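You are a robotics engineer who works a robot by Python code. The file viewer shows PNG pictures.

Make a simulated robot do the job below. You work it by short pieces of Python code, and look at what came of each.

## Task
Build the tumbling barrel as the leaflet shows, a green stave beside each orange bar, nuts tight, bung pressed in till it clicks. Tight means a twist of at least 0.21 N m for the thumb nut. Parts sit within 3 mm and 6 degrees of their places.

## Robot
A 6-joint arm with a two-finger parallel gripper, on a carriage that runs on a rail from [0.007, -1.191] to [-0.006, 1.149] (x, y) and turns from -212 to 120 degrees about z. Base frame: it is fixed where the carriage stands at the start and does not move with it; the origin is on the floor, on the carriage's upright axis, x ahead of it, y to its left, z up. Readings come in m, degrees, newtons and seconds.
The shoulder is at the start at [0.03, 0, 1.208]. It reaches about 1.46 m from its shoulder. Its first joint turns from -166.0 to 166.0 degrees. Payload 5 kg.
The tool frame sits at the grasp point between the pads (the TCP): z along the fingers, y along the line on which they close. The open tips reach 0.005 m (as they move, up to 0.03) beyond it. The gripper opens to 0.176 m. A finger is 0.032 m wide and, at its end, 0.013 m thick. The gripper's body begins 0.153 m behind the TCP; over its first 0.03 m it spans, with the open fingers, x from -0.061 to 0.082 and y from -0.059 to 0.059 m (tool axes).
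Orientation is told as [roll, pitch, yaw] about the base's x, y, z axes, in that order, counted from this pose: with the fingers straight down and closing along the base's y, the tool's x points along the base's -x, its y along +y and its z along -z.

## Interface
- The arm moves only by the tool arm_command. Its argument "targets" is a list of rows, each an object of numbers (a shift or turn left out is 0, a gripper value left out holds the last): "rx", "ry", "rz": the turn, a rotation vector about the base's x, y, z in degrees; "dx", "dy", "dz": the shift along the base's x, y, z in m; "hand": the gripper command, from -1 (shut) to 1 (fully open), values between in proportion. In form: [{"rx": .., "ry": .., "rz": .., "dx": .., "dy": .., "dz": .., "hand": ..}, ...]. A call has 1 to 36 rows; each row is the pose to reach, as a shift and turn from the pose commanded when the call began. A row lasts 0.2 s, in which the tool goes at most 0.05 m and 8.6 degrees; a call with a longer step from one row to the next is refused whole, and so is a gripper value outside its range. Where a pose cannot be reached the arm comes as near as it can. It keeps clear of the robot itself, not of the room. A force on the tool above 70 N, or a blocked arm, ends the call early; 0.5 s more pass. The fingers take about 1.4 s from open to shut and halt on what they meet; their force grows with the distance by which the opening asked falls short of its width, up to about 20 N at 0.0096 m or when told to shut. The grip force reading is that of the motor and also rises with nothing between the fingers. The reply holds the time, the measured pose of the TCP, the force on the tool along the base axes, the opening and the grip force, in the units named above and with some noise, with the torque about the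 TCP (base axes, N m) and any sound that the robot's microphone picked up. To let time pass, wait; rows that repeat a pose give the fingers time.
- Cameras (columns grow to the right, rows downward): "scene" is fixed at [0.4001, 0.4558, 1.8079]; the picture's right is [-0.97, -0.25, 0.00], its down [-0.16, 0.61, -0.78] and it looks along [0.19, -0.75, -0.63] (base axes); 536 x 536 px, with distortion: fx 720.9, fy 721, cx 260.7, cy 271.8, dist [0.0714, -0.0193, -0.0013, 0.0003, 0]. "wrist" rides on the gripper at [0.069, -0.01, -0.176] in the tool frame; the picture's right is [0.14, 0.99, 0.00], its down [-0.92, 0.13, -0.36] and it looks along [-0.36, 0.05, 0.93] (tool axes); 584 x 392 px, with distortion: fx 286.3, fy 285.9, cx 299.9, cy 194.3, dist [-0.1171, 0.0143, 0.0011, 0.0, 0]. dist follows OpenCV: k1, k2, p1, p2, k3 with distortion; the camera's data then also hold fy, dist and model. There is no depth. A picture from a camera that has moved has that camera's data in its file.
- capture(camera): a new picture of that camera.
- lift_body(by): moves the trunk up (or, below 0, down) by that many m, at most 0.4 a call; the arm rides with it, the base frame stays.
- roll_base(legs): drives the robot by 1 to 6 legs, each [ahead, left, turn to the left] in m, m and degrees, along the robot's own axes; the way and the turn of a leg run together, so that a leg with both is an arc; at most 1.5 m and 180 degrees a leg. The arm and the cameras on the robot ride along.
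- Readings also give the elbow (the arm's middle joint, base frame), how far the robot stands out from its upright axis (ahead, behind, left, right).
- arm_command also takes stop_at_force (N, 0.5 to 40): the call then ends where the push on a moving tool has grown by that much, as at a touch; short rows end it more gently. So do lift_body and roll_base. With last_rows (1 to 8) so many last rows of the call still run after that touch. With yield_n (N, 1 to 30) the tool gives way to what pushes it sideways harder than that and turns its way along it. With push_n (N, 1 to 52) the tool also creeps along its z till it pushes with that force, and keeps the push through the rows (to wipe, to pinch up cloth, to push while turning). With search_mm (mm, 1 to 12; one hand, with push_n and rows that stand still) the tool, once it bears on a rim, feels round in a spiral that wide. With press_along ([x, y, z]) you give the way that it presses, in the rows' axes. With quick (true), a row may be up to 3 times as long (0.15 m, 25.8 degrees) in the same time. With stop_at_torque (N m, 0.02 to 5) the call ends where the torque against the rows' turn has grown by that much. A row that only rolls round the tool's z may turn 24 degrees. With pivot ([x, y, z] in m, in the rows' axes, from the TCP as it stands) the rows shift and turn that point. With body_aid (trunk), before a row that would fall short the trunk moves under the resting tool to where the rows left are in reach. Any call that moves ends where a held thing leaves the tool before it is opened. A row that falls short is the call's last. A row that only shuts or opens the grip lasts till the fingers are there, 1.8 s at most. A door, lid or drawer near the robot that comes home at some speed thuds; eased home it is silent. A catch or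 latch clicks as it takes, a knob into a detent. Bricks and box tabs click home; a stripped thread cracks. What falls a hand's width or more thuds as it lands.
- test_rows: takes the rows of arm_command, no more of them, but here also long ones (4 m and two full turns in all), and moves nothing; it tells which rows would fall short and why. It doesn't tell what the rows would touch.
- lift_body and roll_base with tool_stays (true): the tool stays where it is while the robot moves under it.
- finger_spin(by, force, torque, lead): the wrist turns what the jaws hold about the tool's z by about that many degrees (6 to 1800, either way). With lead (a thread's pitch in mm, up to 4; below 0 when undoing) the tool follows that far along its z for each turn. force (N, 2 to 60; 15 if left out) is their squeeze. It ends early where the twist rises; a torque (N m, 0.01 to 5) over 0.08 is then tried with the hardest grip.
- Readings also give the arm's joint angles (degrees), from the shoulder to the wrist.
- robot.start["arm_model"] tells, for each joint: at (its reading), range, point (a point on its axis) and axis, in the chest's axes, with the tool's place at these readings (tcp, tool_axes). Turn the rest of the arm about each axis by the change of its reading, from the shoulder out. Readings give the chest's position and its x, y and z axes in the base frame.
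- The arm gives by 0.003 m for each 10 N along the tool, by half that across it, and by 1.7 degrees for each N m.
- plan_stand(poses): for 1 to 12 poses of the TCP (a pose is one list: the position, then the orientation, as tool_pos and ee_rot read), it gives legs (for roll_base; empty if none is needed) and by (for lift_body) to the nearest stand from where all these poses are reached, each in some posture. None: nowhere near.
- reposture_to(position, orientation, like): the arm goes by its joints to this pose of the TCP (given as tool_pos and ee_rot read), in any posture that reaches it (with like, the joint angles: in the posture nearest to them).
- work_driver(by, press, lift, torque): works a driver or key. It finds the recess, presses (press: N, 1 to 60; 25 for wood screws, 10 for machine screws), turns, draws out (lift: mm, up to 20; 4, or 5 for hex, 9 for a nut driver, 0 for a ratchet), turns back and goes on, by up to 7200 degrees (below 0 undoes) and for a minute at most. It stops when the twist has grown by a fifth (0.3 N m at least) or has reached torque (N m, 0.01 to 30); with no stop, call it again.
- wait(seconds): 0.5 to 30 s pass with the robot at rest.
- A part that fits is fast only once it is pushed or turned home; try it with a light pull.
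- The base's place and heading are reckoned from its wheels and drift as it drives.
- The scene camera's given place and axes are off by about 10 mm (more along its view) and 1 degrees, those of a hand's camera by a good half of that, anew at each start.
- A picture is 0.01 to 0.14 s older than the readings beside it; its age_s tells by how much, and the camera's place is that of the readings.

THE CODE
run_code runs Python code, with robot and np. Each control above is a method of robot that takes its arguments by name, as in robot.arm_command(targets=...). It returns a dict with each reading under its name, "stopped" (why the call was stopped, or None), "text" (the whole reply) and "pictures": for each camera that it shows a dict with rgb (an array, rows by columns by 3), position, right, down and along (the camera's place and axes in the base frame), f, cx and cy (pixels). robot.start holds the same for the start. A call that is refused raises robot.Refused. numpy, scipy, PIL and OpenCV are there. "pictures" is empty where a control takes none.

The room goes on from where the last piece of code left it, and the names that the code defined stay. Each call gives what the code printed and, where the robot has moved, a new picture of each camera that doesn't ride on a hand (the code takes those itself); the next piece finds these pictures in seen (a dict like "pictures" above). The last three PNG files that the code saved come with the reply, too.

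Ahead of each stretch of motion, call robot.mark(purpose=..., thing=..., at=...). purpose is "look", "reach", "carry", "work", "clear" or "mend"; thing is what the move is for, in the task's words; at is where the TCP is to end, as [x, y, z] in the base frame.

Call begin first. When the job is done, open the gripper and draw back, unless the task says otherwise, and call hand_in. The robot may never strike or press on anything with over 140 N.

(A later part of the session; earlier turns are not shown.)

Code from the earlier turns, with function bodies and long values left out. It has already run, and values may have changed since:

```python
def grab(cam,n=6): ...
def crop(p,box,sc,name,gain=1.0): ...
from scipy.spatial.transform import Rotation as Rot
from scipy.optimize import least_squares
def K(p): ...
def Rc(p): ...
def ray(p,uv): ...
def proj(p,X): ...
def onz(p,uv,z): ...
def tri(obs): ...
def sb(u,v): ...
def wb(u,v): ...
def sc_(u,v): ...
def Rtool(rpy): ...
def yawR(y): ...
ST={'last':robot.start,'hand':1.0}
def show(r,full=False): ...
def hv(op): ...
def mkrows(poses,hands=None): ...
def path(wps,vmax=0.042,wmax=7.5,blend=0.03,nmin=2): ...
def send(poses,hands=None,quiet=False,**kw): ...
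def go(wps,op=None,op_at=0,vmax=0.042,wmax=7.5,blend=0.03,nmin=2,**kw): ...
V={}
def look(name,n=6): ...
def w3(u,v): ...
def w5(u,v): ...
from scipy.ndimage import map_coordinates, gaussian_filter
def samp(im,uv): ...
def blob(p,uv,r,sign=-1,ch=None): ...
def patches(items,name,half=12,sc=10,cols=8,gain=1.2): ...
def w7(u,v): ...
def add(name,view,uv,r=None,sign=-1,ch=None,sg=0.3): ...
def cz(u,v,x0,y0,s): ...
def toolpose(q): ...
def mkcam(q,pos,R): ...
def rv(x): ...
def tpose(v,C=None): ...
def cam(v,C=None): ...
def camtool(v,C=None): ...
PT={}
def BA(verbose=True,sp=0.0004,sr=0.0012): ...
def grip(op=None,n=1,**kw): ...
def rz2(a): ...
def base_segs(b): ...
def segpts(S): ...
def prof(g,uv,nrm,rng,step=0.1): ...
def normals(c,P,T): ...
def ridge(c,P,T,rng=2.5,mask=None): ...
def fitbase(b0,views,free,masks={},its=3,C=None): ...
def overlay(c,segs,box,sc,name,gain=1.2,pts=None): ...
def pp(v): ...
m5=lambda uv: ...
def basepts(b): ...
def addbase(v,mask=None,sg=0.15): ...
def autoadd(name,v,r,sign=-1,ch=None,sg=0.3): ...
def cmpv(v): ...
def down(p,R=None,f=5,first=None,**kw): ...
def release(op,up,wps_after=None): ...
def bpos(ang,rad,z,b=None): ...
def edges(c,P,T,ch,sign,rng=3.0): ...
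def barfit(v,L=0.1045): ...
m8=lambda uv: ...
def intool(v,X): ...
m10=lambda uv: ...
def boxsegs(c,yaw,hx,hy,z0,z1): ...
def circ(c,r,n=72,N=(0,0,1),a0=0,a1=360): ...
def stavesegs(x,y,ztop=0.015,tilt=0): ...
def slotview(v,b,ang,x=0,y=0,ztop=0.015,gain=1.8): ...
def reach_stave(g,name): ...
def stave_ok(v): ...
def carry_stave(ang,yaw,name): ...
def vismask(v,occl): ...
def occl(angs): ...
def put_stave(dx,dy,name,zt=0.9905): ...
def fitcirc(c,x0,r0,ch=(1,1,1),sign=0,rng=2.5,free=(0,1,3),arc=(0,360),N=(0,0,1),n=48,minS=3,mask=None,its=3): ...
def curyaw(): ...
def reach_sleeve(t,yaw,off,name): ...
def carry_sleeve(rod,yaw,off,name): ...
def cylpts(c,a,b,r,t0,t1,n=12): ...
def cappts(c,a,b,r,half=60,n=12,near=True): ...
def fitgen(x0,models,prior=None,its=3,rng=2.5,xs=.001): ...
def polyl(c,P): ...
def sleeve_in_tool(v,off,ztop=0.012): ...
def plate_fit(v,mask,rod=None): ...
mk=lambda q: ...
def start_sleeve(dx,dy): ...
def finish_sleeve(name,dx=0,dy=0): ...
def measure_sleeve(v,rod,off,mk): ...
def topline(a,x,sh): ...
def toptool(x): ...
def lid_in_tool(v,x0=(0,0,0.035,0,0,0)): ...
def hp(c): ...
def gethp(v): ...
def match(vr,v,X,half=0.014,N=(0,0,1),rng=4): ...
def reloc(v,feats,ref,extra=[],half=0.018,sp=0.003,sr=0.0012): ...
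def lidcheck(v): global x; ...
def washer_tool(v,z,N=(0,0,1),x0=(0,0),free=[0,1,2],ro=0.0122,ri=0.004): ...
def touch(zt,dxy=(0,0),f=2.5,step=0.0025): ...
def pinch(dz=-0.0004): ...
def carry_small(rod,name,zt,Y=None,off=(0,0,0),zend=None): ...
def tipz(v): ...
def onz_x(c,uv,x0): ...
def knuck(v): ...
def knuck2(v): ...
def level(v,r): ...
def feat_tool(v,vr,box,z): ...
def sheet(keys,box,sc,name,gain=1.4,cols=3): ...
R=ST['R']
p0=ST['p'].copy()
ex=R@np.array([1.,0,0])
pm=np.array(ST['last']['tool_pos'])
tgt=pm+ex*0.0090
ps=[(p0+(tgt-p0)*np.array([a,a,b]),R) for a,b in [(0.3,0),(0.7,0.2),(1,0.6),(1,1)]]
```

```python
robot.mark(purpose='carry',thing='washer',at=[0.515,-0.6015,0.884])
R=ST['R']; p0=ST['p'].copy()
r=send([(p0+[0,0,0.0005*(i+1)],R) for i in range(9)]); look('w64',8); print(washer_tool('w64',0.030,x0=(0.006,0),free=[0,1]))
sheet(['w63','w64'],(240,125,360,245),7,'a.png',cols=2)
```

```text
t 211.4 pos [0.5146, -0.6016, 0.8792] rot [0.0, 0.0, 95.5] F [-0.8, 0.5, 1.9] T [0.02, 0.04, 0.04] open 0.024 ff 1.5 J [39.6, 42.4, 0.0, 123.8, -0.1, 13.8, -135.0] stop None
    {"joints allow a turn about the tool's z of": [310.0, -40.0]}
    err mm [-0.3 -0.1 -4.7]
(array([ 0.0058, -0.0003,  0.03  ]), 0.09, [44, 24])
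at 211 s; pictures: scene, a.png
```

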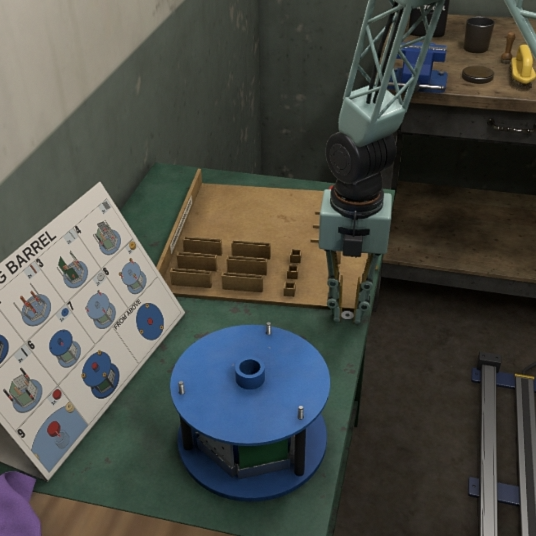

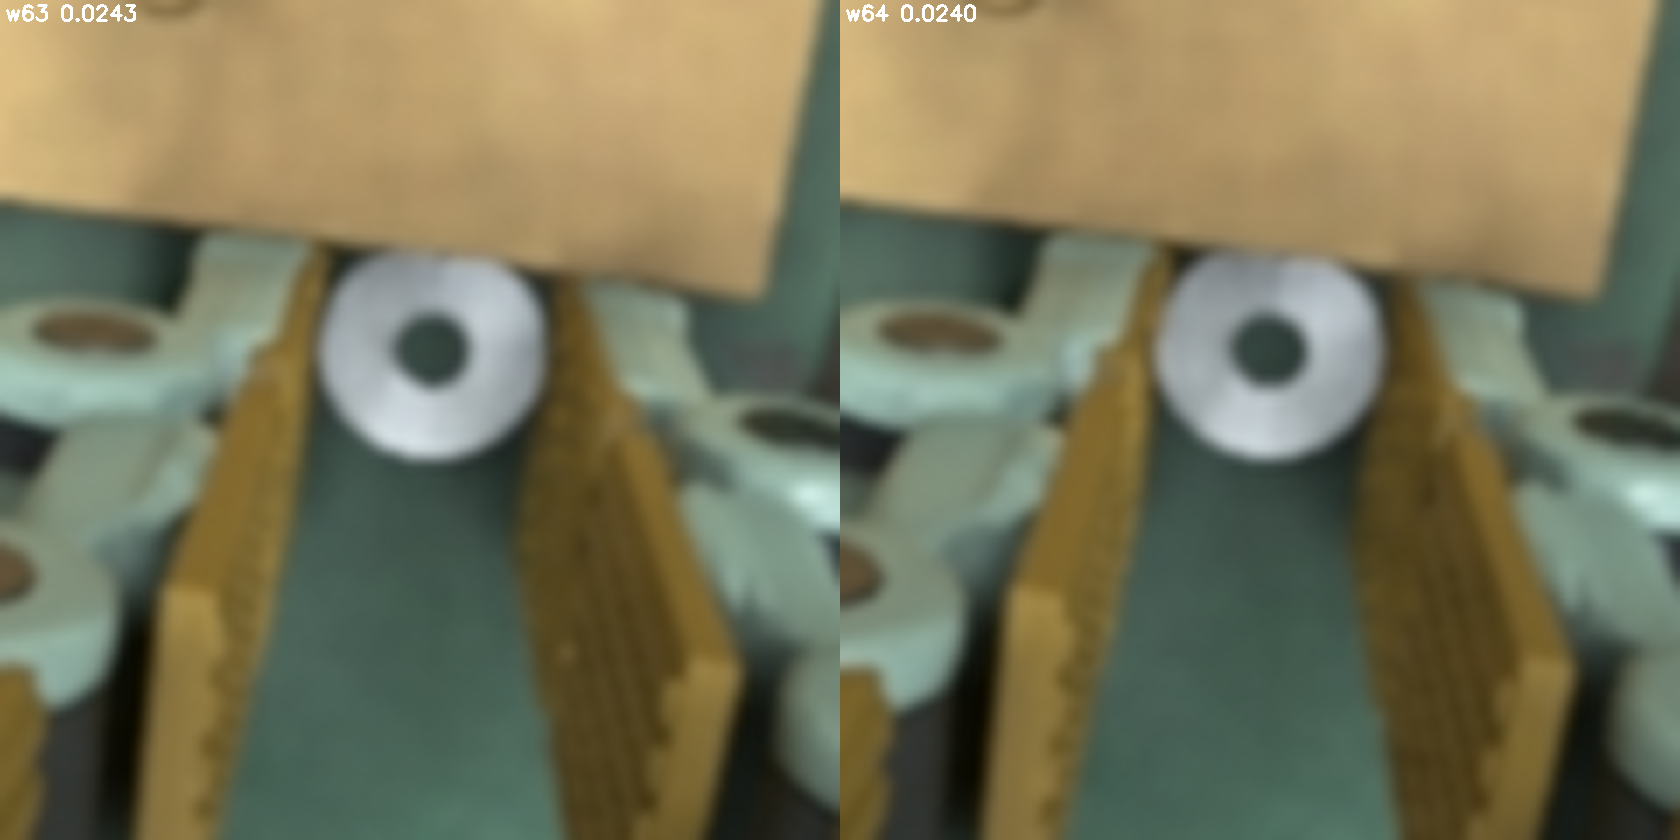

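```python
R=ST['R']; ST['p']=np.array(ST['last']['tool_pos'])-[0,0,0.0006]; p0=ST['p'].copy(); ex=R@np.array([1.,0,0])
r=send([(p0+[0,0,z]-ex*x,R) for z,x in [(0.0005,0),(0.001,0),(0.0016,0),(0.0024,0.0003),(0.0034,0.0007),(0.0046,0.0012),(0.006,0.002)]]); look('w65',8); print(washer_tool('w65',0.030,x0=(0.006,0),free=[0,1]),washer_tool('w65',0.030,x0=(0.006,0)))
sheet(['w64','w65'],(240,125,360,245),7,'a.png',cols=2)
```

```text
t 212.9 pos [0.5149, -0.6022, 0.8806] rot [0.0, 0.0, 95.4] F [0.2, -1.3, -0.3] T [0.01, 0.04, -0.01] open 0.0227 ff 0.1 J [39.6, 42.2, 0.0, 123.8, -0.1, 14.0, -135.0] stop stopped in row 6: the held thing left the tool; the commanded pose is now the measured one
    {"joints allow a turn about the tool's z of": [310.0, -40.0], 'stopped in row 6': 'the held thing left the tool; the commanded pose is now the measured one'}
    err mm [0. 0. 0.]
(array([ 0.0066, -0.0007,  0.03  ]), 0.11, [43, 24]) (array([ 0.0051, -0.0004,  0.0344]), 0.11, [45, 24])
at 213 s; pictures: scene, a.png
```

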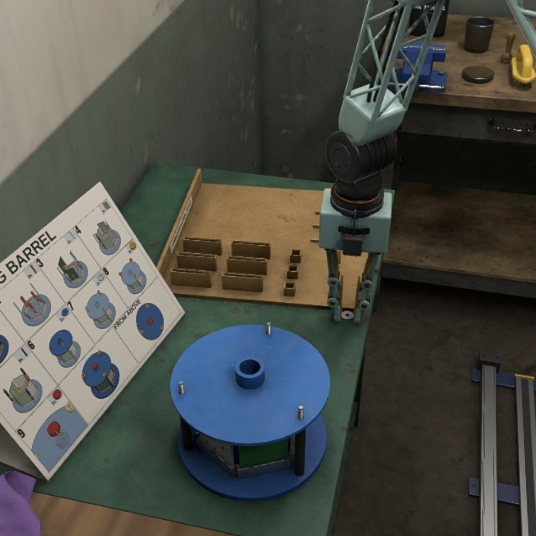

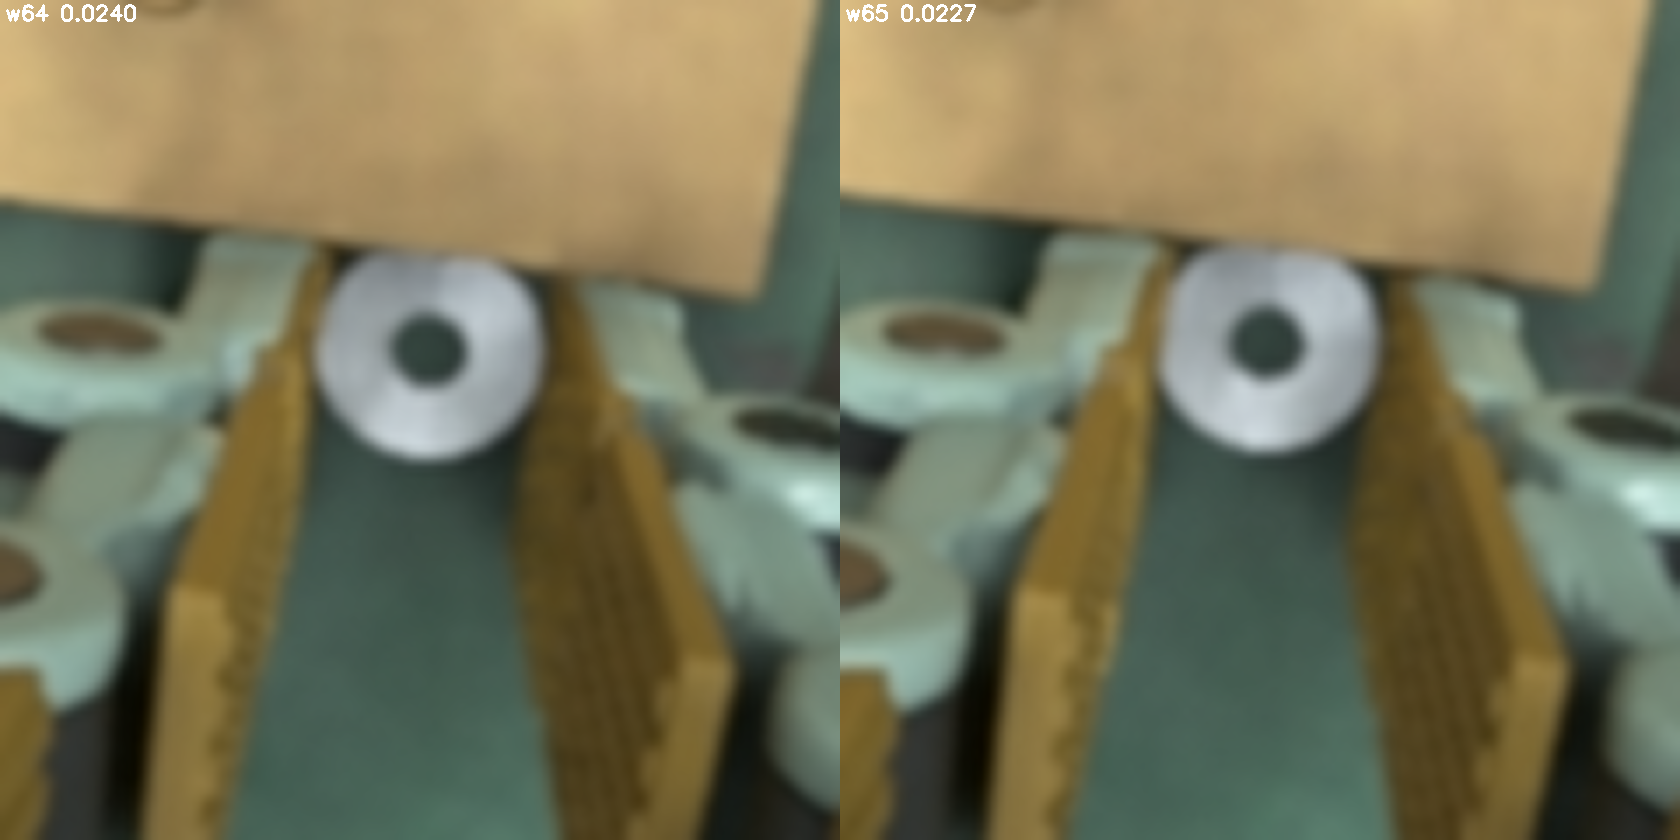

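```python
p=V['w65']; crop(p,(270,0,450,392),3,'a.png',1.6)
crop(V['w56'],(280,90,440,260),6,'b.png',1.6)
```

```text
at 213 s; pictures: a.png, b.png
```

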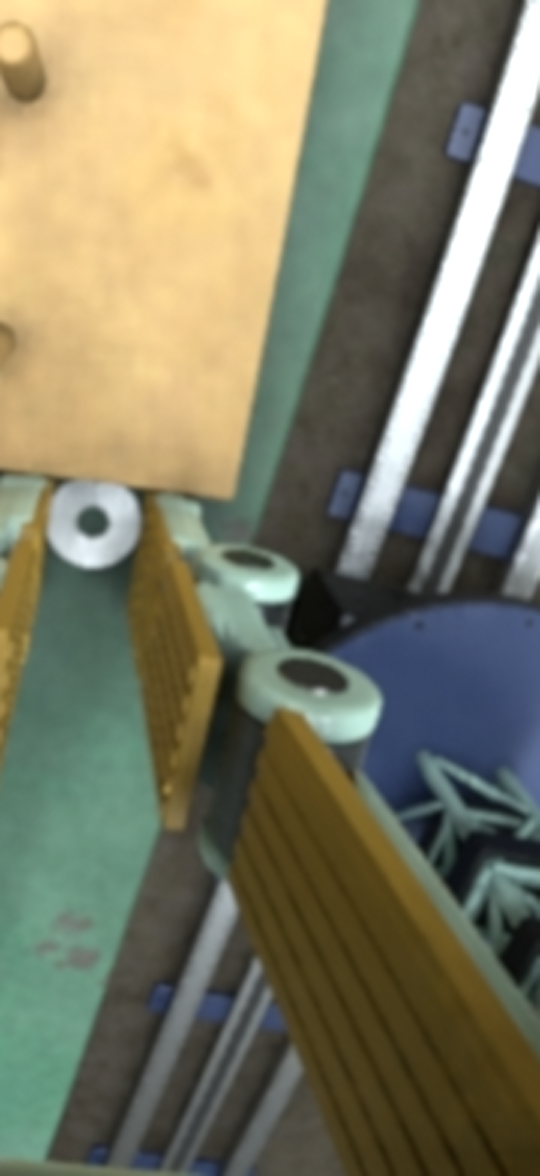

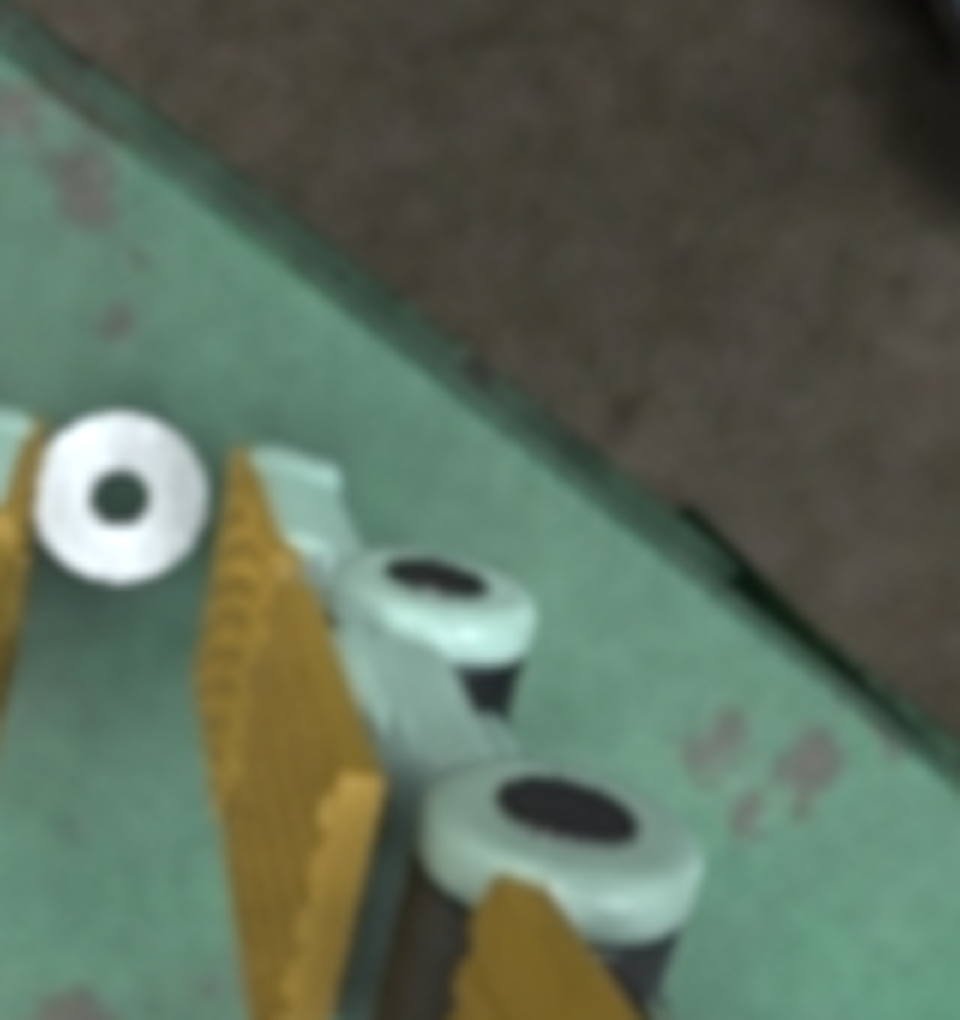

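```python
def edgefit(v,x0=(0.476,-0.03),y0=-0.6,ys=(-0.72,-0.50),z=0.847,c=None,rng=5):
    c=c or cam(v)
    def fn(x):
        yy=np.linspace(ys[0],ys[1],80); P=np.c_[x[0]-np.tan(x[1])*(yy-y0),yy,np.full(80,z)]; T=np.tile([-np.sin(x[1]),np.cos(x[1]),0],(80,1)); return P,T
    return fitgen(np.array(x0),[(c,fn,(-1,1.5,0),0,4)],rng=rng,its=4),fn
for v in ['w65','w60','w57']:
    (x,e,n),fn=edgefit(v,ys=(-0.70,-0.49)); print(v,x[0],np.degrees(x[1]),e,n,'washer',tpose(v)[0]+tpose(v)[1]@washer_tool(v,tpose(v)[0][2]-0.8485,x0=(0.006 if v=='w65' else 0.017,0),free=[0,1])[0])
(x,e,n),fn=edgefit('w65',ys=(-0.70,-0.49)); overlay(cam('w65'),[fn(x)[0]],(270,0,450,392),3,'a.png',1.5)
```

```text
w65 0.4737655536964472 0.1922502778441493 0.14 [52] washer [ 0.5155 -0.6087  0.8485]
w60 0.4725390214909361 0.27816031985357914 0.11 [48] washer [ 0.5141 -0.6083  0.8485]
w57 0.4717886106787898 0.08399075737723884 0.18 [62] washer [ 0.5131 -0.5633  0.8485]
at 213 s; pictures: a.png
```

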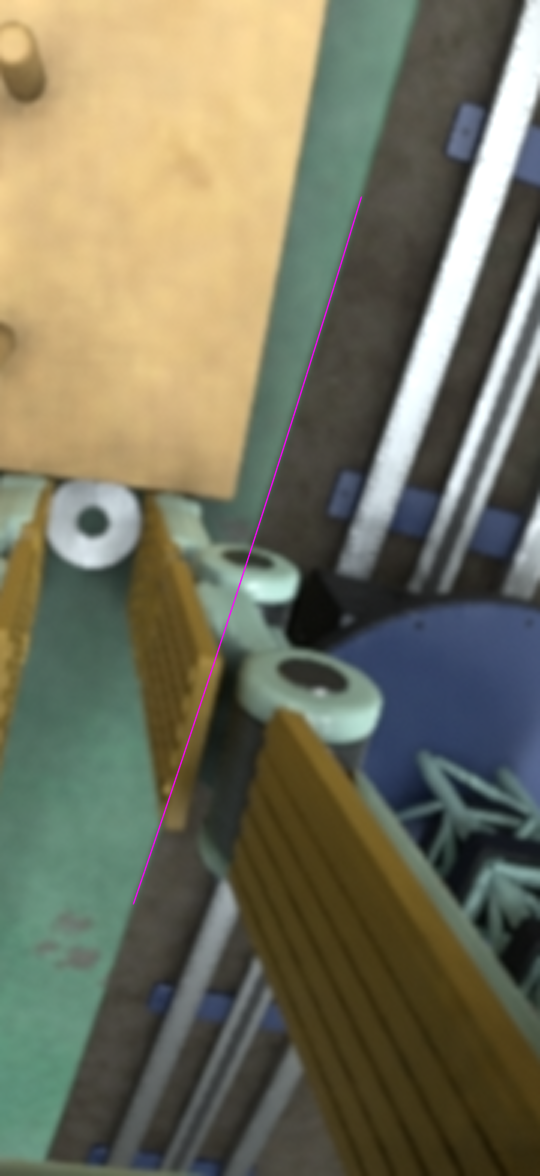

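```python
am=robot.start['arm_model']; print(am)
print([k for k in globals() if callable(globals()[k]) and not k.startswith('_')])
print(ST['last']['text'])
```

```text
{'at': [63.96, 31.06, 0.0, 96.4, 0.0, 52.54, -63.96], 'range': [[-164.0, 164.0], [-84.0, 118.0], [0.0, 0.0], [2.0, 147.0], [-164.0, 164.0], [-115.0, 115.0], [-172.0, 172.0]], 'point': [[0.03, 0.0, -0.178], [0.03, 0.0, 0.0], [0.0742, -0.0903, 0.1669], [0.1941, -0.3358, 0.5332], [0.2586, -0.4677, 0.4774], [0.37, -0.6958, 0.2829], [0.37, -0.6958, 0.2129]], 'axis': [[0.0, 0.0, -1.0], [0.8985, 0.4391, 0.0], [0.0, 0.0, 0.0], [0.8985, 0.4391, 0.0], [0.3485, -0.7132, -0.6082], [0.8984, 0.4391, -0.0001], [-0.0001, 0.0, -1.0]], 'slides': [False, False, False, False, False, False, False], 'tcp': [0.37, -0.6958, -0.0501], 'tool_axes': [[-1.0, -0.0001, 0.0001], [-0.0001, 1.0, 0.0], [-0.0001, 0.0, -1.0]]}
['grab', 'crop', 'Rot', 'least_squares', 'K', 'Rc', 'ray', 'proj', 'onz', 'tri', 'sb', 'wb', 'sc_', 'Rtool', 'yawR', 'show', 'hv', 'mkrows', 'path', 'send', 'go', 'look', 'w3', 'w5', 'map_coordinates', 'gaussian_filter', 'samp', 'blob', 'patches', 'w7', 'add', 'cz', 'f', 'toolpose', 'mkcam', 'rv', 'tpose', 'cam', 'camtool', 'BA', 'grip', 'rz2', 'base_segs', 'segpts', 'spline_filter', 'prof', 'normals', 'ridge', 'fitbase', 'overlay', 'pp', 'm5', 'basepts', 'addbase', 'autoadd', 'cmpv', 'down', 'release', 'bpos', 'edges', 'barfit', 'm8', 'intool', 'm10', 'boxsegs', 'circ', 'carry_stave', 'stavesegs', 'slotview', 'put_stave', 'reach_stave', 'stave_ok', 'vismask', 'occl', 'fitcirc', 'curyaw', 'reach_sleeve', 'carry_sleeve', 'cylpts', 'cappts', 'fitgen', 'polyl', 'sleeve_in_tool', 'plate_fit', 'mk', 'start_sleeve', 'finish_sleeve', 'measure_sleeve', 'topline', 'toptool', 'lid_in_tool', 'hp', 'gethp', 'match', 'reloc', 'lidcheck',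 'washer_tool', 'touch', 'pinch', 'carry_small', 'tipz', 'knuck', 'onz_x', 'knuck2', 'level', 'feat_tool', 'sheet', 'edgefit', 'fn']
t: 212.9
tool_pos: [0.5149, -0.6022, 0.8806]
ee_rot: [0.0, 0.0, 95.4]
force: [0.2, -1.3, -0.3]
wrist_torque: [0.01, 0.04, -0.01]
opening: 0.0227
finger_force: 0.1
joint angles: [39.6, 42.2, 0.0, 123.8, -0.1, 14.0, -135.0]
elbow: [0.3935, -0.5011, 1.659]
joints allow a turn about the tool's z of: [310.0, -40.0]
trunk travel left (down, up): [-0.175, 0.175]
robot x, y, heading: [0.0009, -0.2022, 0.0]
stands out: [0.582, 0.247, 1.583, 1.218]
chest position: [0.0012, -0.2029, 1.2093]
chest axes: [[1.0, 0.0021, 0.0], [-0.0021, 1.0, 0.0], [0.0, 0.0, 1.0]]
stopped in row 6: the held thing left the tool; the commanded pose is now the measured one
at 213 s; pictures: none, as the robot has not moved
```

```python
AT=np.array(am['at']); PTS=np.array(am['point']); AX=np.array(am['axis']); RG=np.array(am['range'])
def fk(q,ch):
    R=np.eye(3); t=np.zeros(3); pts=[]
    for i in range(7):
        pts.append(R@PTS[i]+t+ch)
        if i==2: continue
        Ri=Rot.from_rotvec(AX[i]/np.linalg.norm(AX[i])*np.radians(q[i]-AT[i])).as_matrix()
        t=R@(PTS[i]-Ri@PTS[i])+t; R=R@Ri
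    return R@np.array(am['tcp'])+t+ch, R@np.array(am['tool_axes']).T, np.array(pts)
def ik(p,R,q0,ch):
    idx=[0,1,3,4,5,6]
    def full(y): q=np.zeros(7); q[idx]=y; return q
    def f(y):
        a,b,_=fk(full(y),ch); return np.r_[(a-p)*100,Rot.from_matrix(b@R.T).as_rotvec()*30]
    s=least_squares(f,np.array(q0)[idx]); q=full(s.x); return q,np.abs(s.fun).max()
def iktrack(poses,q0,ch):
    qs=[]; q=np.array(q0,float)
    for p,R in poses: q,e=ik(p,R,q,ch); qs.append(q)
    return np.array(qs)
def levelR(az,side,pitch=0):
    a=np.radians(az); b=np.radians(pitch); z=np.array([np.cos(a)*np.cos(b),np.sin(a)*np.cos(b),-np.sin(b)]); x=side*np.array([-np.sin(a),np.cos(a),0]); return np.c_[x,np.cross(z,x),z]
ch=np.array(ST['last']['chest position']); q0=ST['last']['joint angles']
print(fk(q0,ch)[0], ST['last']['tool_pos'], np.round(ST['R'],2))
# from the present yaw (camera toward -y): swing about tool x
sv=dict(ST)
ST['p']=np.array([0.477,-0.60,0.88]); ST['R']=yawR(90)
H=levelR(0,-1); print(np.round(H,2))
ps=path([(np.array([0.46,-0.60,0.92]),yawR(90)),(np.array([0.41,-0.6,0.87]),H),(np.array([0.44,-0.6,0.848]),H)])
qs=iktrack(ps,q0,ch); print(np.round(qs))
print(np.round(fk(qs[-1],ch)[2],3))
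ST['p']=np.array([0.44,-0.6,0.848]); ST['R']=H
for az in (45,60,75,90):
    H3=levelR(az,-1); t=np.r_[PT['rod3'][:2],1.01]-H3@np.array([0,0,0.036])
    ps=path([(np.array([0.43,-0.6,0.95]),H),(t+[0,0,0.03]-H3[:,2]*0.03,H3),(t,H3)]); q3=iktrack(ps,qs[-1],ch); print(az,np.round(q3[-1]),np.round(q3.min(0)),np.round(q3.max(0)),np.round(fk(q3[-1],ch)[2][[3,5]],3))
ST.update(sv)
```

```text
[ 0.5144 -0.6027  0.8818] [0.5149, -0.6022, 0.8806] [[ 0.1 -1.   0. ]
 [-1.  -0.1  0. ]
 [ 0.   0.  -1. ]]
[[ 0. -0.  1.]
 [-1.  0.  0.]
 [-0. -1. -0.]]
[[  42.   40.    0.  128.    0.   12. -132.]
 [  43.   38.    0.  129.    0.   13. -133.]
 [  47.   37.    0.  134.   61.    7. -197.]
 [  50.   38.    0.  138.  114.   13. -253.]
 [  54.   39.    0.  141.  126.   23. -270.]
 [  58.   42.    0.  144.  129.   33. -278.]
 [  63.   45.    0.  146.  128.   43. -284.]
 [  67.   50.    0.  147.  126.   53. -289.]
 [  71.   54.    0.  148.  123.   61. -294.]
 [  74.   59.    0.  147.  118.   69. -297.]
 [  78.   65.    0.  146.  113.   75. -301.]
 [  80.   70.    0.  144.  107.   81. -303.]
 [  82.   74.    0.  141.  102.   87. -305.]
 [  83.   80.    0.  137.   96.   94. -307.]
 [  81.   82.    0.  135.   97.   95. -307.]
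 [  79.   82.    0.  134.   99.   96. -306.]]
[[ 0.031 -0.203  1.031]
 [ 0.031 -0.203  1.209]
 [ 0.067 -0.393  1.235]
 [ 0.153 -0.841  1.252]
 [ 0.143 -0.788  1.104]
 [ 0.107 -0.6    0.848]
 [ 0.177 -0.6    0.848]]
45 [  54.   61.    0.  130.   81.   88. -281.] [  54.   59.    0.  129.   77.   88. -306.] [  80.   81.    0.  142.   99.   96. -278.] [[ 0.381 -0.681  1.48 ]
 [ 0.354 -0.644  1.01 ]]
60 [  51.   61.    0.  118.   69.   90. -270.] [  51.   59.    0.  118.   66.   88. -306.] [  80.   81.    0.  142.   99.   96. -267.] [[ 0.401 -0.666  1.48 ]
 [ 0.431 -0.703  1.01 ]]
75 [  48.   63.    0.  107.   58.   95. -261.] [  48.   61.    0.  106.   56.   88. -306.] [  80.   81.    0.  142.   99.   97. -259.] [[ 0.434 -0.646  1.465]
 [ 0.52  -0.74   1.01 ]]
90 [  43.   65.    0.   96.   48.  103. -256.] [  43.   62.    0.   94.   47.   87. -306.] [  80.   81.    0.  142.   99.  105. -254.] [[ 0.474 -0.62   1.441]
 [ 0.615 -0.752  1.01 ]]
at 213 s; pictures: none, as the robot has not moved
```

```python
robot.mark(purpose='work',thing='washer',at=[0.481,-0.598,0.8795])
R=ST['R']; p0=ST['p'].copy()
r=send([(p0+[0,0.001,0],R)],[hv(0.028)],quiet=True); p0=ST['p'].copy()
d=np.array([-0.0340,0.004,0])
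ps=[(p0,R)]*3+[(p0+d*a,R) for a in (0.08,0.22,0.40,0.58,0.74,0.87,0.96,1.0)]
r=send(ps,push_n=2.5); look('w66',8)
def overhang(v,x0,ys=None):
    tp,tR=tpose(v); w=washer_tool(v,tp[2]-0.8485,x0=x0,free=[0,1]); W=tp+tR@w[0]
    (x,e,n),fn=edgefit(v,y0=W[1],ys=ys or (W[1]-0.09,W[1]+0.11)); print('washer tool',np.round(w[0],4),w[1:],'base',W,'edge',x[0],np.degrees(x[1]),e,n,'inside mm',(W[0]-x[0])*1e3)
    return W,x,fn
W,x,fn=overhang('w66',(0.007,-0.002))
overlay(cam('w66'),[fn(x)[0],circ(W,0.012)[0]],(240,100,370,260),6,'a.png',1.4)
```

```text
t 216.2 pos [0.48, -0.5961, 0.8803] rot [-0.1, 0.1, 95.4] F [0.0, 0.4, 0.8] T [0.04, -0.04, 0.01] open 0.0282 ff 0.0 J [41.3, 41.4, 0.0, 127.6, 0.1, 10.8, -136.9] stop None
    {"joints allow a turn about the tool's z of": [310.0, -30.0]}
    err mm [0. 0. 0.]
washer tool [ 0.0112 -0.0022  0.0308] (0.1, [48, 24]) base [ 0.4826 -0.6075  0.8485] edge 0.4725771673181662 0.13223981406612087 0.11 [75] inside mm 10.012298229023775
at 216 s; pictures: scene, a.png
```

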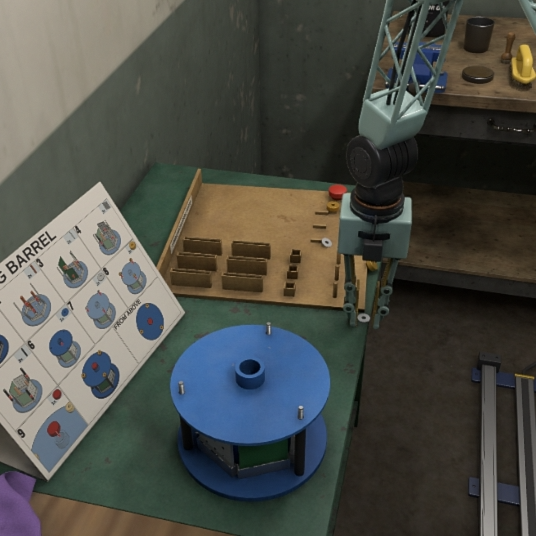

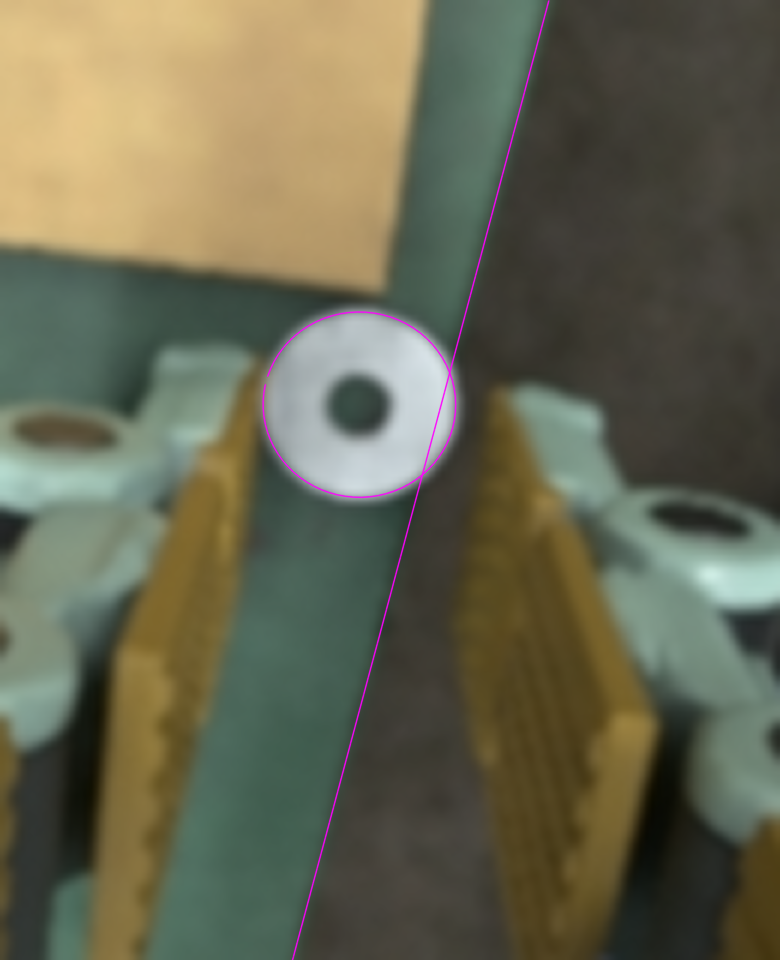

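```python
R=ST['R']; p0=ST['p'].copy(); d=np.array([-0.0058,-0.0005,0])
r=send([(p0+d*a,R) for a in (0.15,0.35,0.55,0.75,0.9,1.0)],push_n=2.5); look('w67',8)
W,x,fn=overhang('w67',(0.011,-0.002))
overlay(cam('w67'),[fn(x)[0],circ(W,0.012)[0]],(240,100,370,260),6,'a.png',1.4)
```

```text
t 217.7 pos [0.4755, -0.5982, 0.8795] rot [-0.1, 0.0, 95.5] F [1.1, -0.5, 2.9] T [0.02, -0.07, -0.01] open 0.0282 ff 0.3 J [41.8, 41.3, 0.0, 128.0, 0.5, 10.5, -137.6] stop None
    {"joints allow a turn about the tool's z of": [310.0, -30.0]}
    err mm [0. 0. 0.]
washer tool [ 0.0109 -0.0023  0.0319] (0.1, [48, 24]) base [ 0.48   -0.6072  0.8485] edge 0.4742949135987151 0.16793834145269995 0.11 [72] inside mm 5.739713568788051
at 218 s; pictures: scene, a.png
```

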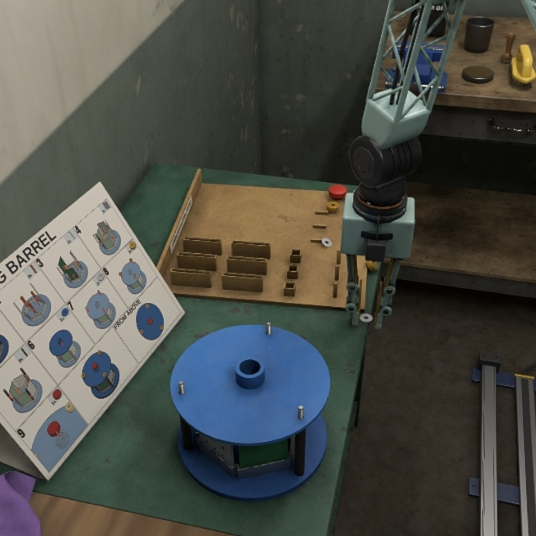

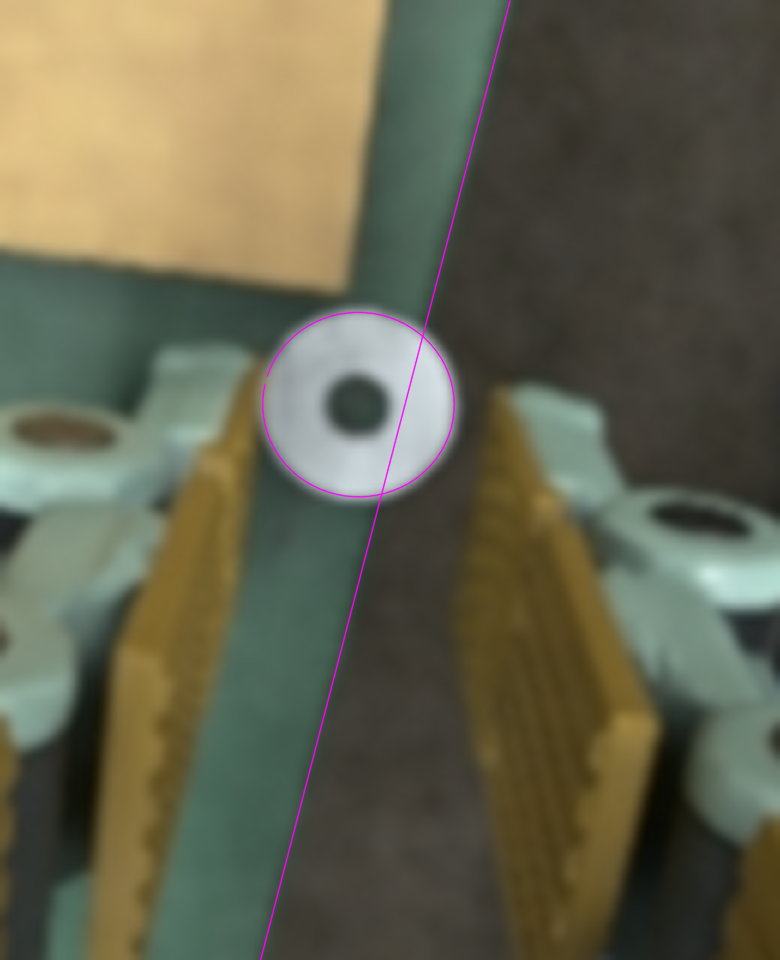

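```python
R=ST['R']; p0=ST['p'].copy(); d=np.array([-0.0022,0,0])
r=send([(p0+d*a,R) for a in (0.35,0.7,1.0)],push_n=2.5); look('w68',8)
W,x,fn=overhang('w68',(0.011,-0.002)); W1=W.copy(); E1=x[0]
overlay(cam('w68'),[fn(x)[0],circ(W,0.012)[0]],(240,100,370,260),6,'a.png',1.4)
```

```text
t 218.7 pos [0.4727, -0.5969, 0.8791] rot [0.0, 0.0, 95.4] F [0.4, 1.1, 2.2] T [0.05, 0.01, -0.03] open 0.0282 ff 0.0 J [41.9, 41.3, 0.0, 128.2, 0.2, 10.4, -137.5] stop None
    {"joints allow a turn about the tool's z of": [310.0, -30.0]}
    err mm [0. 0. 0.]
washer tool [ 0.0114 -0.0022  0.0304] (0.1, [48, 24]) base [ 0.4757 -0.6097  0.8485] edge 0.4734866551403994 0.2293302620718274 0.1 [73] inside mm 2.221229445470485
at 219 s; pictures: scene, a.png
```

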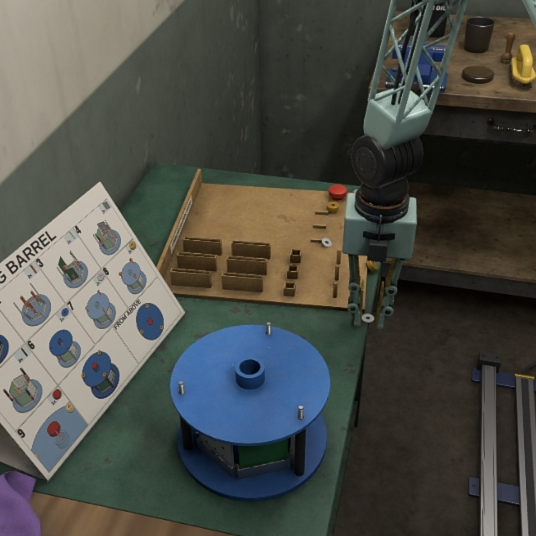

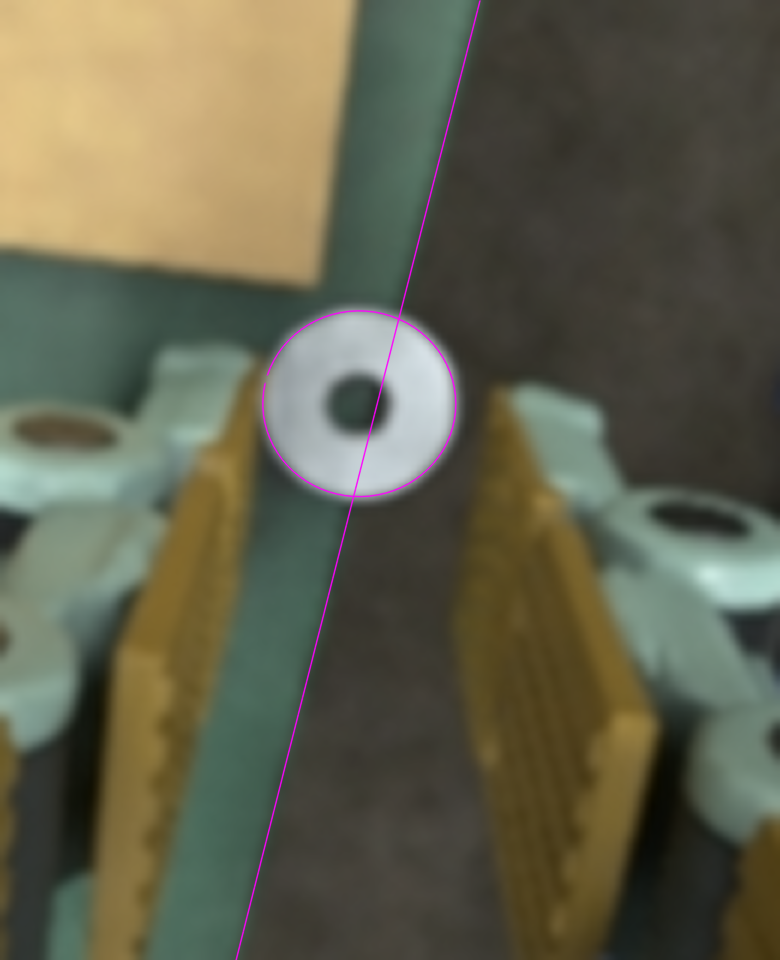

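```python
def jpath(qs,ch,vmax=0.042,wmax=7.5,jmax=12,smooth=0.25):
    qs=np.array(qs,float); D=np.vstack([np.linspace(qs[i],qs[i+1],100,endpoint=False) for i in range(len(qs)-1)]+[qs[-1:]])
    def arc(D):
        F=[fk(q,ch) for q in D]; s=[0]
        for i in range(1,len(D)): s.append(s[-1]+max(np.linalg.norm(F[i][0]-F[i-1][0])/vmax,np.degrees(Rot.from_matrix(F[i][1]@F[i-1][1].T).magnitude())/wmax,np.abs(D[i]-D[i-1]).max()/jmax,1e-6))
        return np.array(s)
    s=arc(D); u=np.linspace(0,s[-1],int(s[-1]*20)); D=np.c_[[np.interp(u,s,D[:,j]) for j in range(7)]].T
    h=int(smooth*80); D=np.array([D[i-min(h,i,len(D)-1-i):i+min(h,i,len(D)-1-i)+1].mean(0) for i in range(len(D))])
    s=arc(D); n=int(np.ceil(s[-1]+1.5)); w=np.ones(n); w[0]=w[-1]=0.4; w[1]=w[-2]=0.85; u=np.cumsum(w)/w.sum()*s[-1]
    Q=np.c_[[np.interp(u,s,D[:,j]) for j in range(7)]].T
    return [fk(q,ch)[:2] for q in Q],Q
GP=np.array([[x,y,z] for x in (-.018,.018) for y,z in [(-.035,.033),(.035,.033),(-.055,-.02),(.055,-.02),(-.07,-.07),(.07,-.07)]]+[[x,y,z] for x in (-.065,.10) for y in (-.065,.065) for z in (-.15,-.25)])
def benchclear(ps):
    o=[]
    for p,R in ps:
        X=p+GP@R.T; dx=0.473-X[:,0]; dz=X[:,2]-0.857; o.append(np.min(np.where((dx>0)&(dz>0),np.hypot(dx,dz),np.maximum(dx,dz))))
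    return np.round(np.array(o)*1e3)
ch=np.array(ST['last']['chest position']); qn=np.array(ST['last']['joint angles'])
ST['p']=np.array(ST['last']['tool_pos'])-[0,0,0.0005]
H=levelR(0,-1); pre=np.array([E1-0.0325-0.022,-0.608,0.8495])
qa,_=ik(ST['p'],ST['R'],qn,ch); qb,_=ik(ST['p']+[0,0,0.03],ST['R'],qa,ch)
qe,e=ik(pre,H,[79,82,0,134,-81,-96,-126],ch); print(qe,e)
qm=(qa+qe)/2; pm,Rm,_=fk(qm,ch); print(pm); qm,_=ik(np.array([0.435,-0.605,0.905]),Rm,qm,ch)
qd,_=ik(pre+[-0.012,0,0.01],levelR(0,-1,6),qe,ch)
ps,Q=jpath([qa,qb,qm,qd,qe],ch); print(len(ps)); print(np.round(Q)); print(np.round([p for p,R in ps],3)); print(benchclear(ps))
t=robot.test_rows(targets=mkrows(ps)); print(t['text'])
```

```text
[  82.3187   81.9151    0.      134.1832  -83.7699  -94.5251 -125.8538] 3.3573144264664734e-11
[ 0.4626 -0.6971  0.7315]
16
[[  42.   40.    0.  128.   -0.   12. -137.]
 [  45.   39.    0.  131.   -6.    5. -136.]
 [  48.   40.    0.  135.  -15.   -6. -134.]
 [  52.   41.    0.  139.  -24.  -17. -132.]
 [  55.   42.    0.  142.  -31.  -26. -131.]
 [  58.   43.    0.  145.  -38.  -35. -129.]
 [  61.   46.    0.  146.  -45.  -43. -128.]
 [  65.   51.    0.  145.  -51.  -51. -128.]
 [  68.   56.    0.  144.  -56.  -58. -127.]
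 [  71.   60.    0.  143.  -61.  -64. -127.]
 [  74.   64.    0.  141.  -66.  -70. -126.]
 [  77.   69.    0.  140.  -71.  -76. -126.]
 [  80.   72.    0.  139.  -75.  -81. -126.]
 [  82.   76.    0.  138.  -80.  -87. -126.]
 [  83.   80.    0.  136.  -83.  -92. -126.]
 [  82.   82.    0.  134.  -84.  -95. -126.]]
[[ 0.473 -0.597  0.895]
 [ 0.454 -0.623  0.895]
 [ 0.438 -0.644  0.885]
 [ 0.431 -0.647  0.881]
 [ 0.43  -0.637  0.885]
 [ 0.433 -0.621  0.893]
 [ 0.439 -0.612  0.891]
 [ 0.445 -0.614  0.876]
 [ 0.448 -0.616  0.862]
 [ 0.447 -0.615  0.854]
 [ 0.443 -0.613  0.85 ]
 [ 0.436 -0.611  0.85 ]
 [ 0.426 -0.609  0.852]
 [ 0.417 -0.609  0.855]
 [ 0.414 -0.608  0.854]
 [ 0.419 -0.608  0.85 ]]
[ 5.  6. -0.  3.  6. 18. 21. 12.  5.  3.  5. 11. 20. 29. 28. 21.]
every row is in reach
at 219 s; pictures: scene
```

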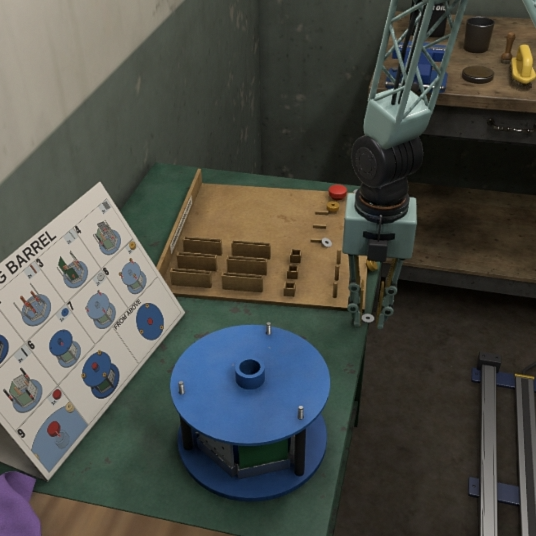

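```python
def bez(P,n=400):
    P=np.array(P,float); from math import comb; m=len(P)-1; s=np.linspace(0,1,n)
    return sum(comb(m,k)*((1-s)**(m-k)*s**k)[:,None]*P[k] for k in range(m+1))
def wpath(P,qs,qe,Rs,Re,ch,s0=0.08,s1=0.92,vmax=0.042,wmax=7.5,n=120):
    """TCP on the curve P; wrist joints go evenly from qs to qe"""
    P=np.array(P); P=P[np.linspace(0,len(P)-1,n).astype(int)]; s=np.linspace(0,1,n); a=np.clip((s-s0)/(s1-s0),0,1); a=gaussian_filter(np.pad(a,20,'edge'),3)[20:-20]; a=(a-a[0])/(a[-1]-a[0])
    q=np.array(qs,float); out=[]; Q=[]
    for p,ai in zip(P,a):
        q[4:]=qs[4:]+(qe[4:]-qs[4:])*ai
        def f(y): q[[0,1,3]]=y; return (fk(q,ch)[0]-p)*100
        q[[0,1,3]]=least_squares(f,q[[0,1,3]]).x; out.append((p,fk(q,ch)[1])); Q.append(q.copy())
    out[0]=(P[0],Rs); out[-1]=(P[-1],Re); Q=np.array(Q)
    L=np.r_[0,np.cumsum([max(np.linalg.norm(out[i][0]-out[i-1][0])/vmax,np.degrees(Rot.from_matrix(out[i][1]@out[i-1][1].T).magnitude())/wmax,1e-6) for i in range(1,n)])]
    m=int(np.ceil(L[-1]+1.5)); w=np.ones(m); w[0]=w[-1]=0.4; w[1]=w[-2]=0.85; u=np.interp(np.cumsum(w)/w.sum()*L[-1],L,np.arange(n)); res=[]
    for x in u:
        i=min(int(x),n-2); b=x-i; res.append((out[i][0]*(1-b)+out[i+1][0]*b, rv(Rot.from_matrix(out[i+1][1]@out[i][1].T).as_rotvec()*b)@out[i][1]))
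    return res,Q[np.round(u).astype(int)]
p0=ST['p'].copy()
ps,Q=wpath(bez([p0,p0+[0,0,0.09],[0.40,-0.608,0.95],[0.385,-0.608,0.8495],pre]),qa,qe,ST['R'],H,ch,s0=0.1,s1=0.9)
print(len(ps)); print(np.round(Q)); print(np.round([p for p,R in ps],3)); print(benchclear(ps))
t=robot.test_rows(targets=mkrows(ps)); print(t['text'])
```

```text
16
[[  42.   40.    0.  129.   -0.   10. -137.]
 [  42.   37.    0.  132.   -4.    6. -137.]
 [  43.   35.    0.  137.  -11.   -3. -136.]
 [  46.   35.    0.  141.  -19.  -13. -135.]
 [  51.   36.    0.  145.  -27.  -24. -134.]
 [  57.   39.    0.  148.  -36.  -35. -132.]
 [  62.   43.    0.  149.  -43.  -44. -131.]
 [  67.   47.    0.  150.  -49.  -51. -131.]
 [  72.   52.    0.  149.  -56.  -59. -130.]
 [  75.   57.    0.  148.  -60.  -65. -129.]
 [  79.   62.    0.  147.  -65.  -71. -128.]
 [  81.   67.    0.  145.  -70.  -77. -128.]
 [  83.   72.    0.  143.  -74.  -82. -127.]
 [  84.   78.    0.  139.  -79.  -89. -126.]
 [  84.   81.    0.  136.  -83.  -93. -126.]
 [  82.   82.    0.  134.  -84.  -95. -126.]]
[[ 0.472 -0.597  0.895]
 [ 0.466 -0.598  0.916]
 [ 0.459 -0.599  0.926]
 [ 0.449 -0.6    0.932]
 [ 0.438 -0.602  0.931]
 [ 0.427 -0.604  0.925]
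 [ 0.419 -0.605  0.917]
 [ 0.413 -0.606  0.908]
 [ 0.408 -0.606  0.899]
 [ 0.406 -0.607  0.89 ]
 [ 0.404 -0.607  0.882]
 [ 0.403 -0.608  0.874]
 [ 0.404 -0.608  0.867]
 [ 0.405 -0.608  0.86 ]
 [ 0.408 -0.608  0.855]
 [ 0.419 -0.608  0.85 ]]
[ 5. 27. 38. 46. 49. 49. 48. 47. 46. 45. 44. 44. 44. 39. 32. 21.]
would fall short: row 6, 7, 8, 9, 10, 11, 12, 13, 14 (row 6: joint 3 at its end (1 is at the shoulder); short by 0.005 m and 3.0 degrees; another posture of the arm reaches the last pose; with body_aid the robot looks for a place from which the rows are in reach)
at 219 s; pictures: scene
```

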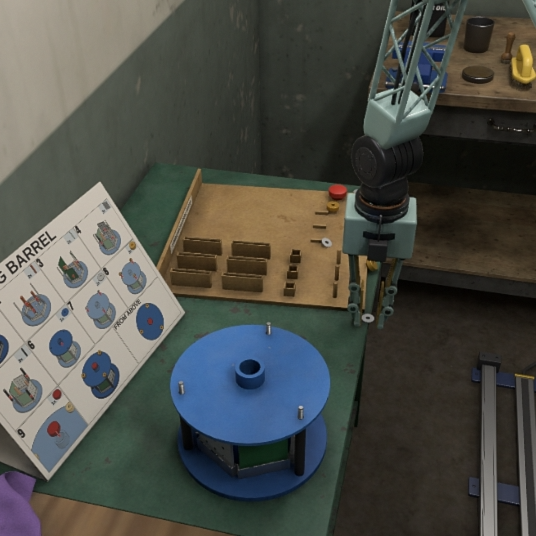

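```python
P=bez([p0,p0+[0,0,0.075],[0.425,-0.71,0.925],[0.385,-0.63,0.8495],pre])
ps,Q=wpath(P,qa,qe,ST['R'],H,ch,s0=0.1,s1=0.93)
print(len(ps)); print(np.round(Q)); print(np.round([p for p,R in ps],3)); print(benchclear(ps))
t=robot.test_rows(targets=mkrows(ps)); print(t['text'])
if 'every row is in reach' in t['text'] and Q[:,3].max()<146:
    robot.mark(purpose='clear',thing='washer',at=(p0+[0,0,0.02]).tolist())
    r=send([(ST['p'],ST['R'])],[hv(0.038)])
    robot.mark(purpose='reach',thing='washer',at=pre.tolist())
    r=send(ps,[None]*4+[hv(0.014)]*(len(ps)-4)); look('w69',8); crop(V['w69'],(0,0,584,392),2,'a.png',1.3); crop(V['w69'],(250,110,350,230),8,'b.png',1.5)
```

```text
16
[[  42.   40.    0.  129.   -0.   10. -137.]
 [  43.   38.    0.  132.   -4.    5. -137.]
 [  45.   37.    0.  136.  -12.   -5. -136.]
 [  48.   37.    0.  139.  -20.  -14. -135.]
 [  53.   38.    0.  142.  -28.  -25. -134.]
 [  59.   41.    0.  144.  -37.  -35. -132.]
 [  64.   45.    0.  145.  -43.  -44. -131.]
 [  68.   49.    0.  146.  -49.  -51. -131.]
 [  73.   53.    0.  145.  -55.  -59. -130.]
 [  76.   58.    0.  145.  -60.  -65. -129.]
 [  79.   63.    0.  144.  -65.  -72. -128.]
 [  81.   67.    0.  142.  -70.  -77. -128.]
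 [  83.   73.    0.  140.  -75.  -83. -127.]
 [  83.   77.    0.  138.  -79.  -88. -127.]
 [  83.   81.    0.  135.  -82.  -93. -126.]
 [  82.   82.    0.  134.  -84.  -95. -126.]]
[[ 0.472 -0.599  0.895]
 [ 0.467 -0.608  0.91 ]
 [ 0.462 -0.617  0.917]
 [ 0.454 -0.628  0.919]
 [ 0.444 -0.639  0.917]
 [ 0.434 -0.646  0.91 ]
 [ 0.426 -0.649  0.902]
 [ 0.42  -0.649  0.894]
 [ 0.415 -0.647  0.885]
 [ 0.411 -0.643  0.878]
 [ 0.409 -0.639  0.871]
 [ 0.408 -0.633  0.865]
 [ 0.407 -0.628  0.86 ]
 [ 0.409 -0.622  0.855]
 [ 0.411 -0.616  0.852]
 [ 0.419 -0.608  0.85 ]]
[ 5. 21. 29. 34. 35. 34. 32. 31. 31. 31. 33. 34. 36. 36. 30. 21.]
every row is in reach
t 219.5 pos [0.4726, -0.5969, 0.8795] rot [0.0, 0.0, 95.4] F [-0.4, -0.4, 1.7] T [0.01, -0.09, 0.05] open 0.0375 ff 0.1 J [41.9, 41.3, 0.0, 128.3, 0.3, 10.4, -137.7] stop None
    {'mean force': [-0.25, -0.1, 0.89], "joints allow a turn about the tool's z of": [310.0, -30.0]}
    err mm [-0.1  0.   0.9]
t 223.3 pos [0.4189, -0.6072, 0.8481] rot [-90.0, 0.2, 89.9] F [-0.1, 0.4, -0.4] T [-0.01, -0.01, 0.01] open 0.0141 ff 0.0 J [82.4, 81.9, 0.0, 134.3, -83.7, -94.6, -126.0] stop None
    {"joints allow a turn about the tool's z of": [290.0, -40.0]}
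    err mm [-0.0867  0.8    -1.4   ]
at 223 s; pictures: scene, a.png, b.png
```

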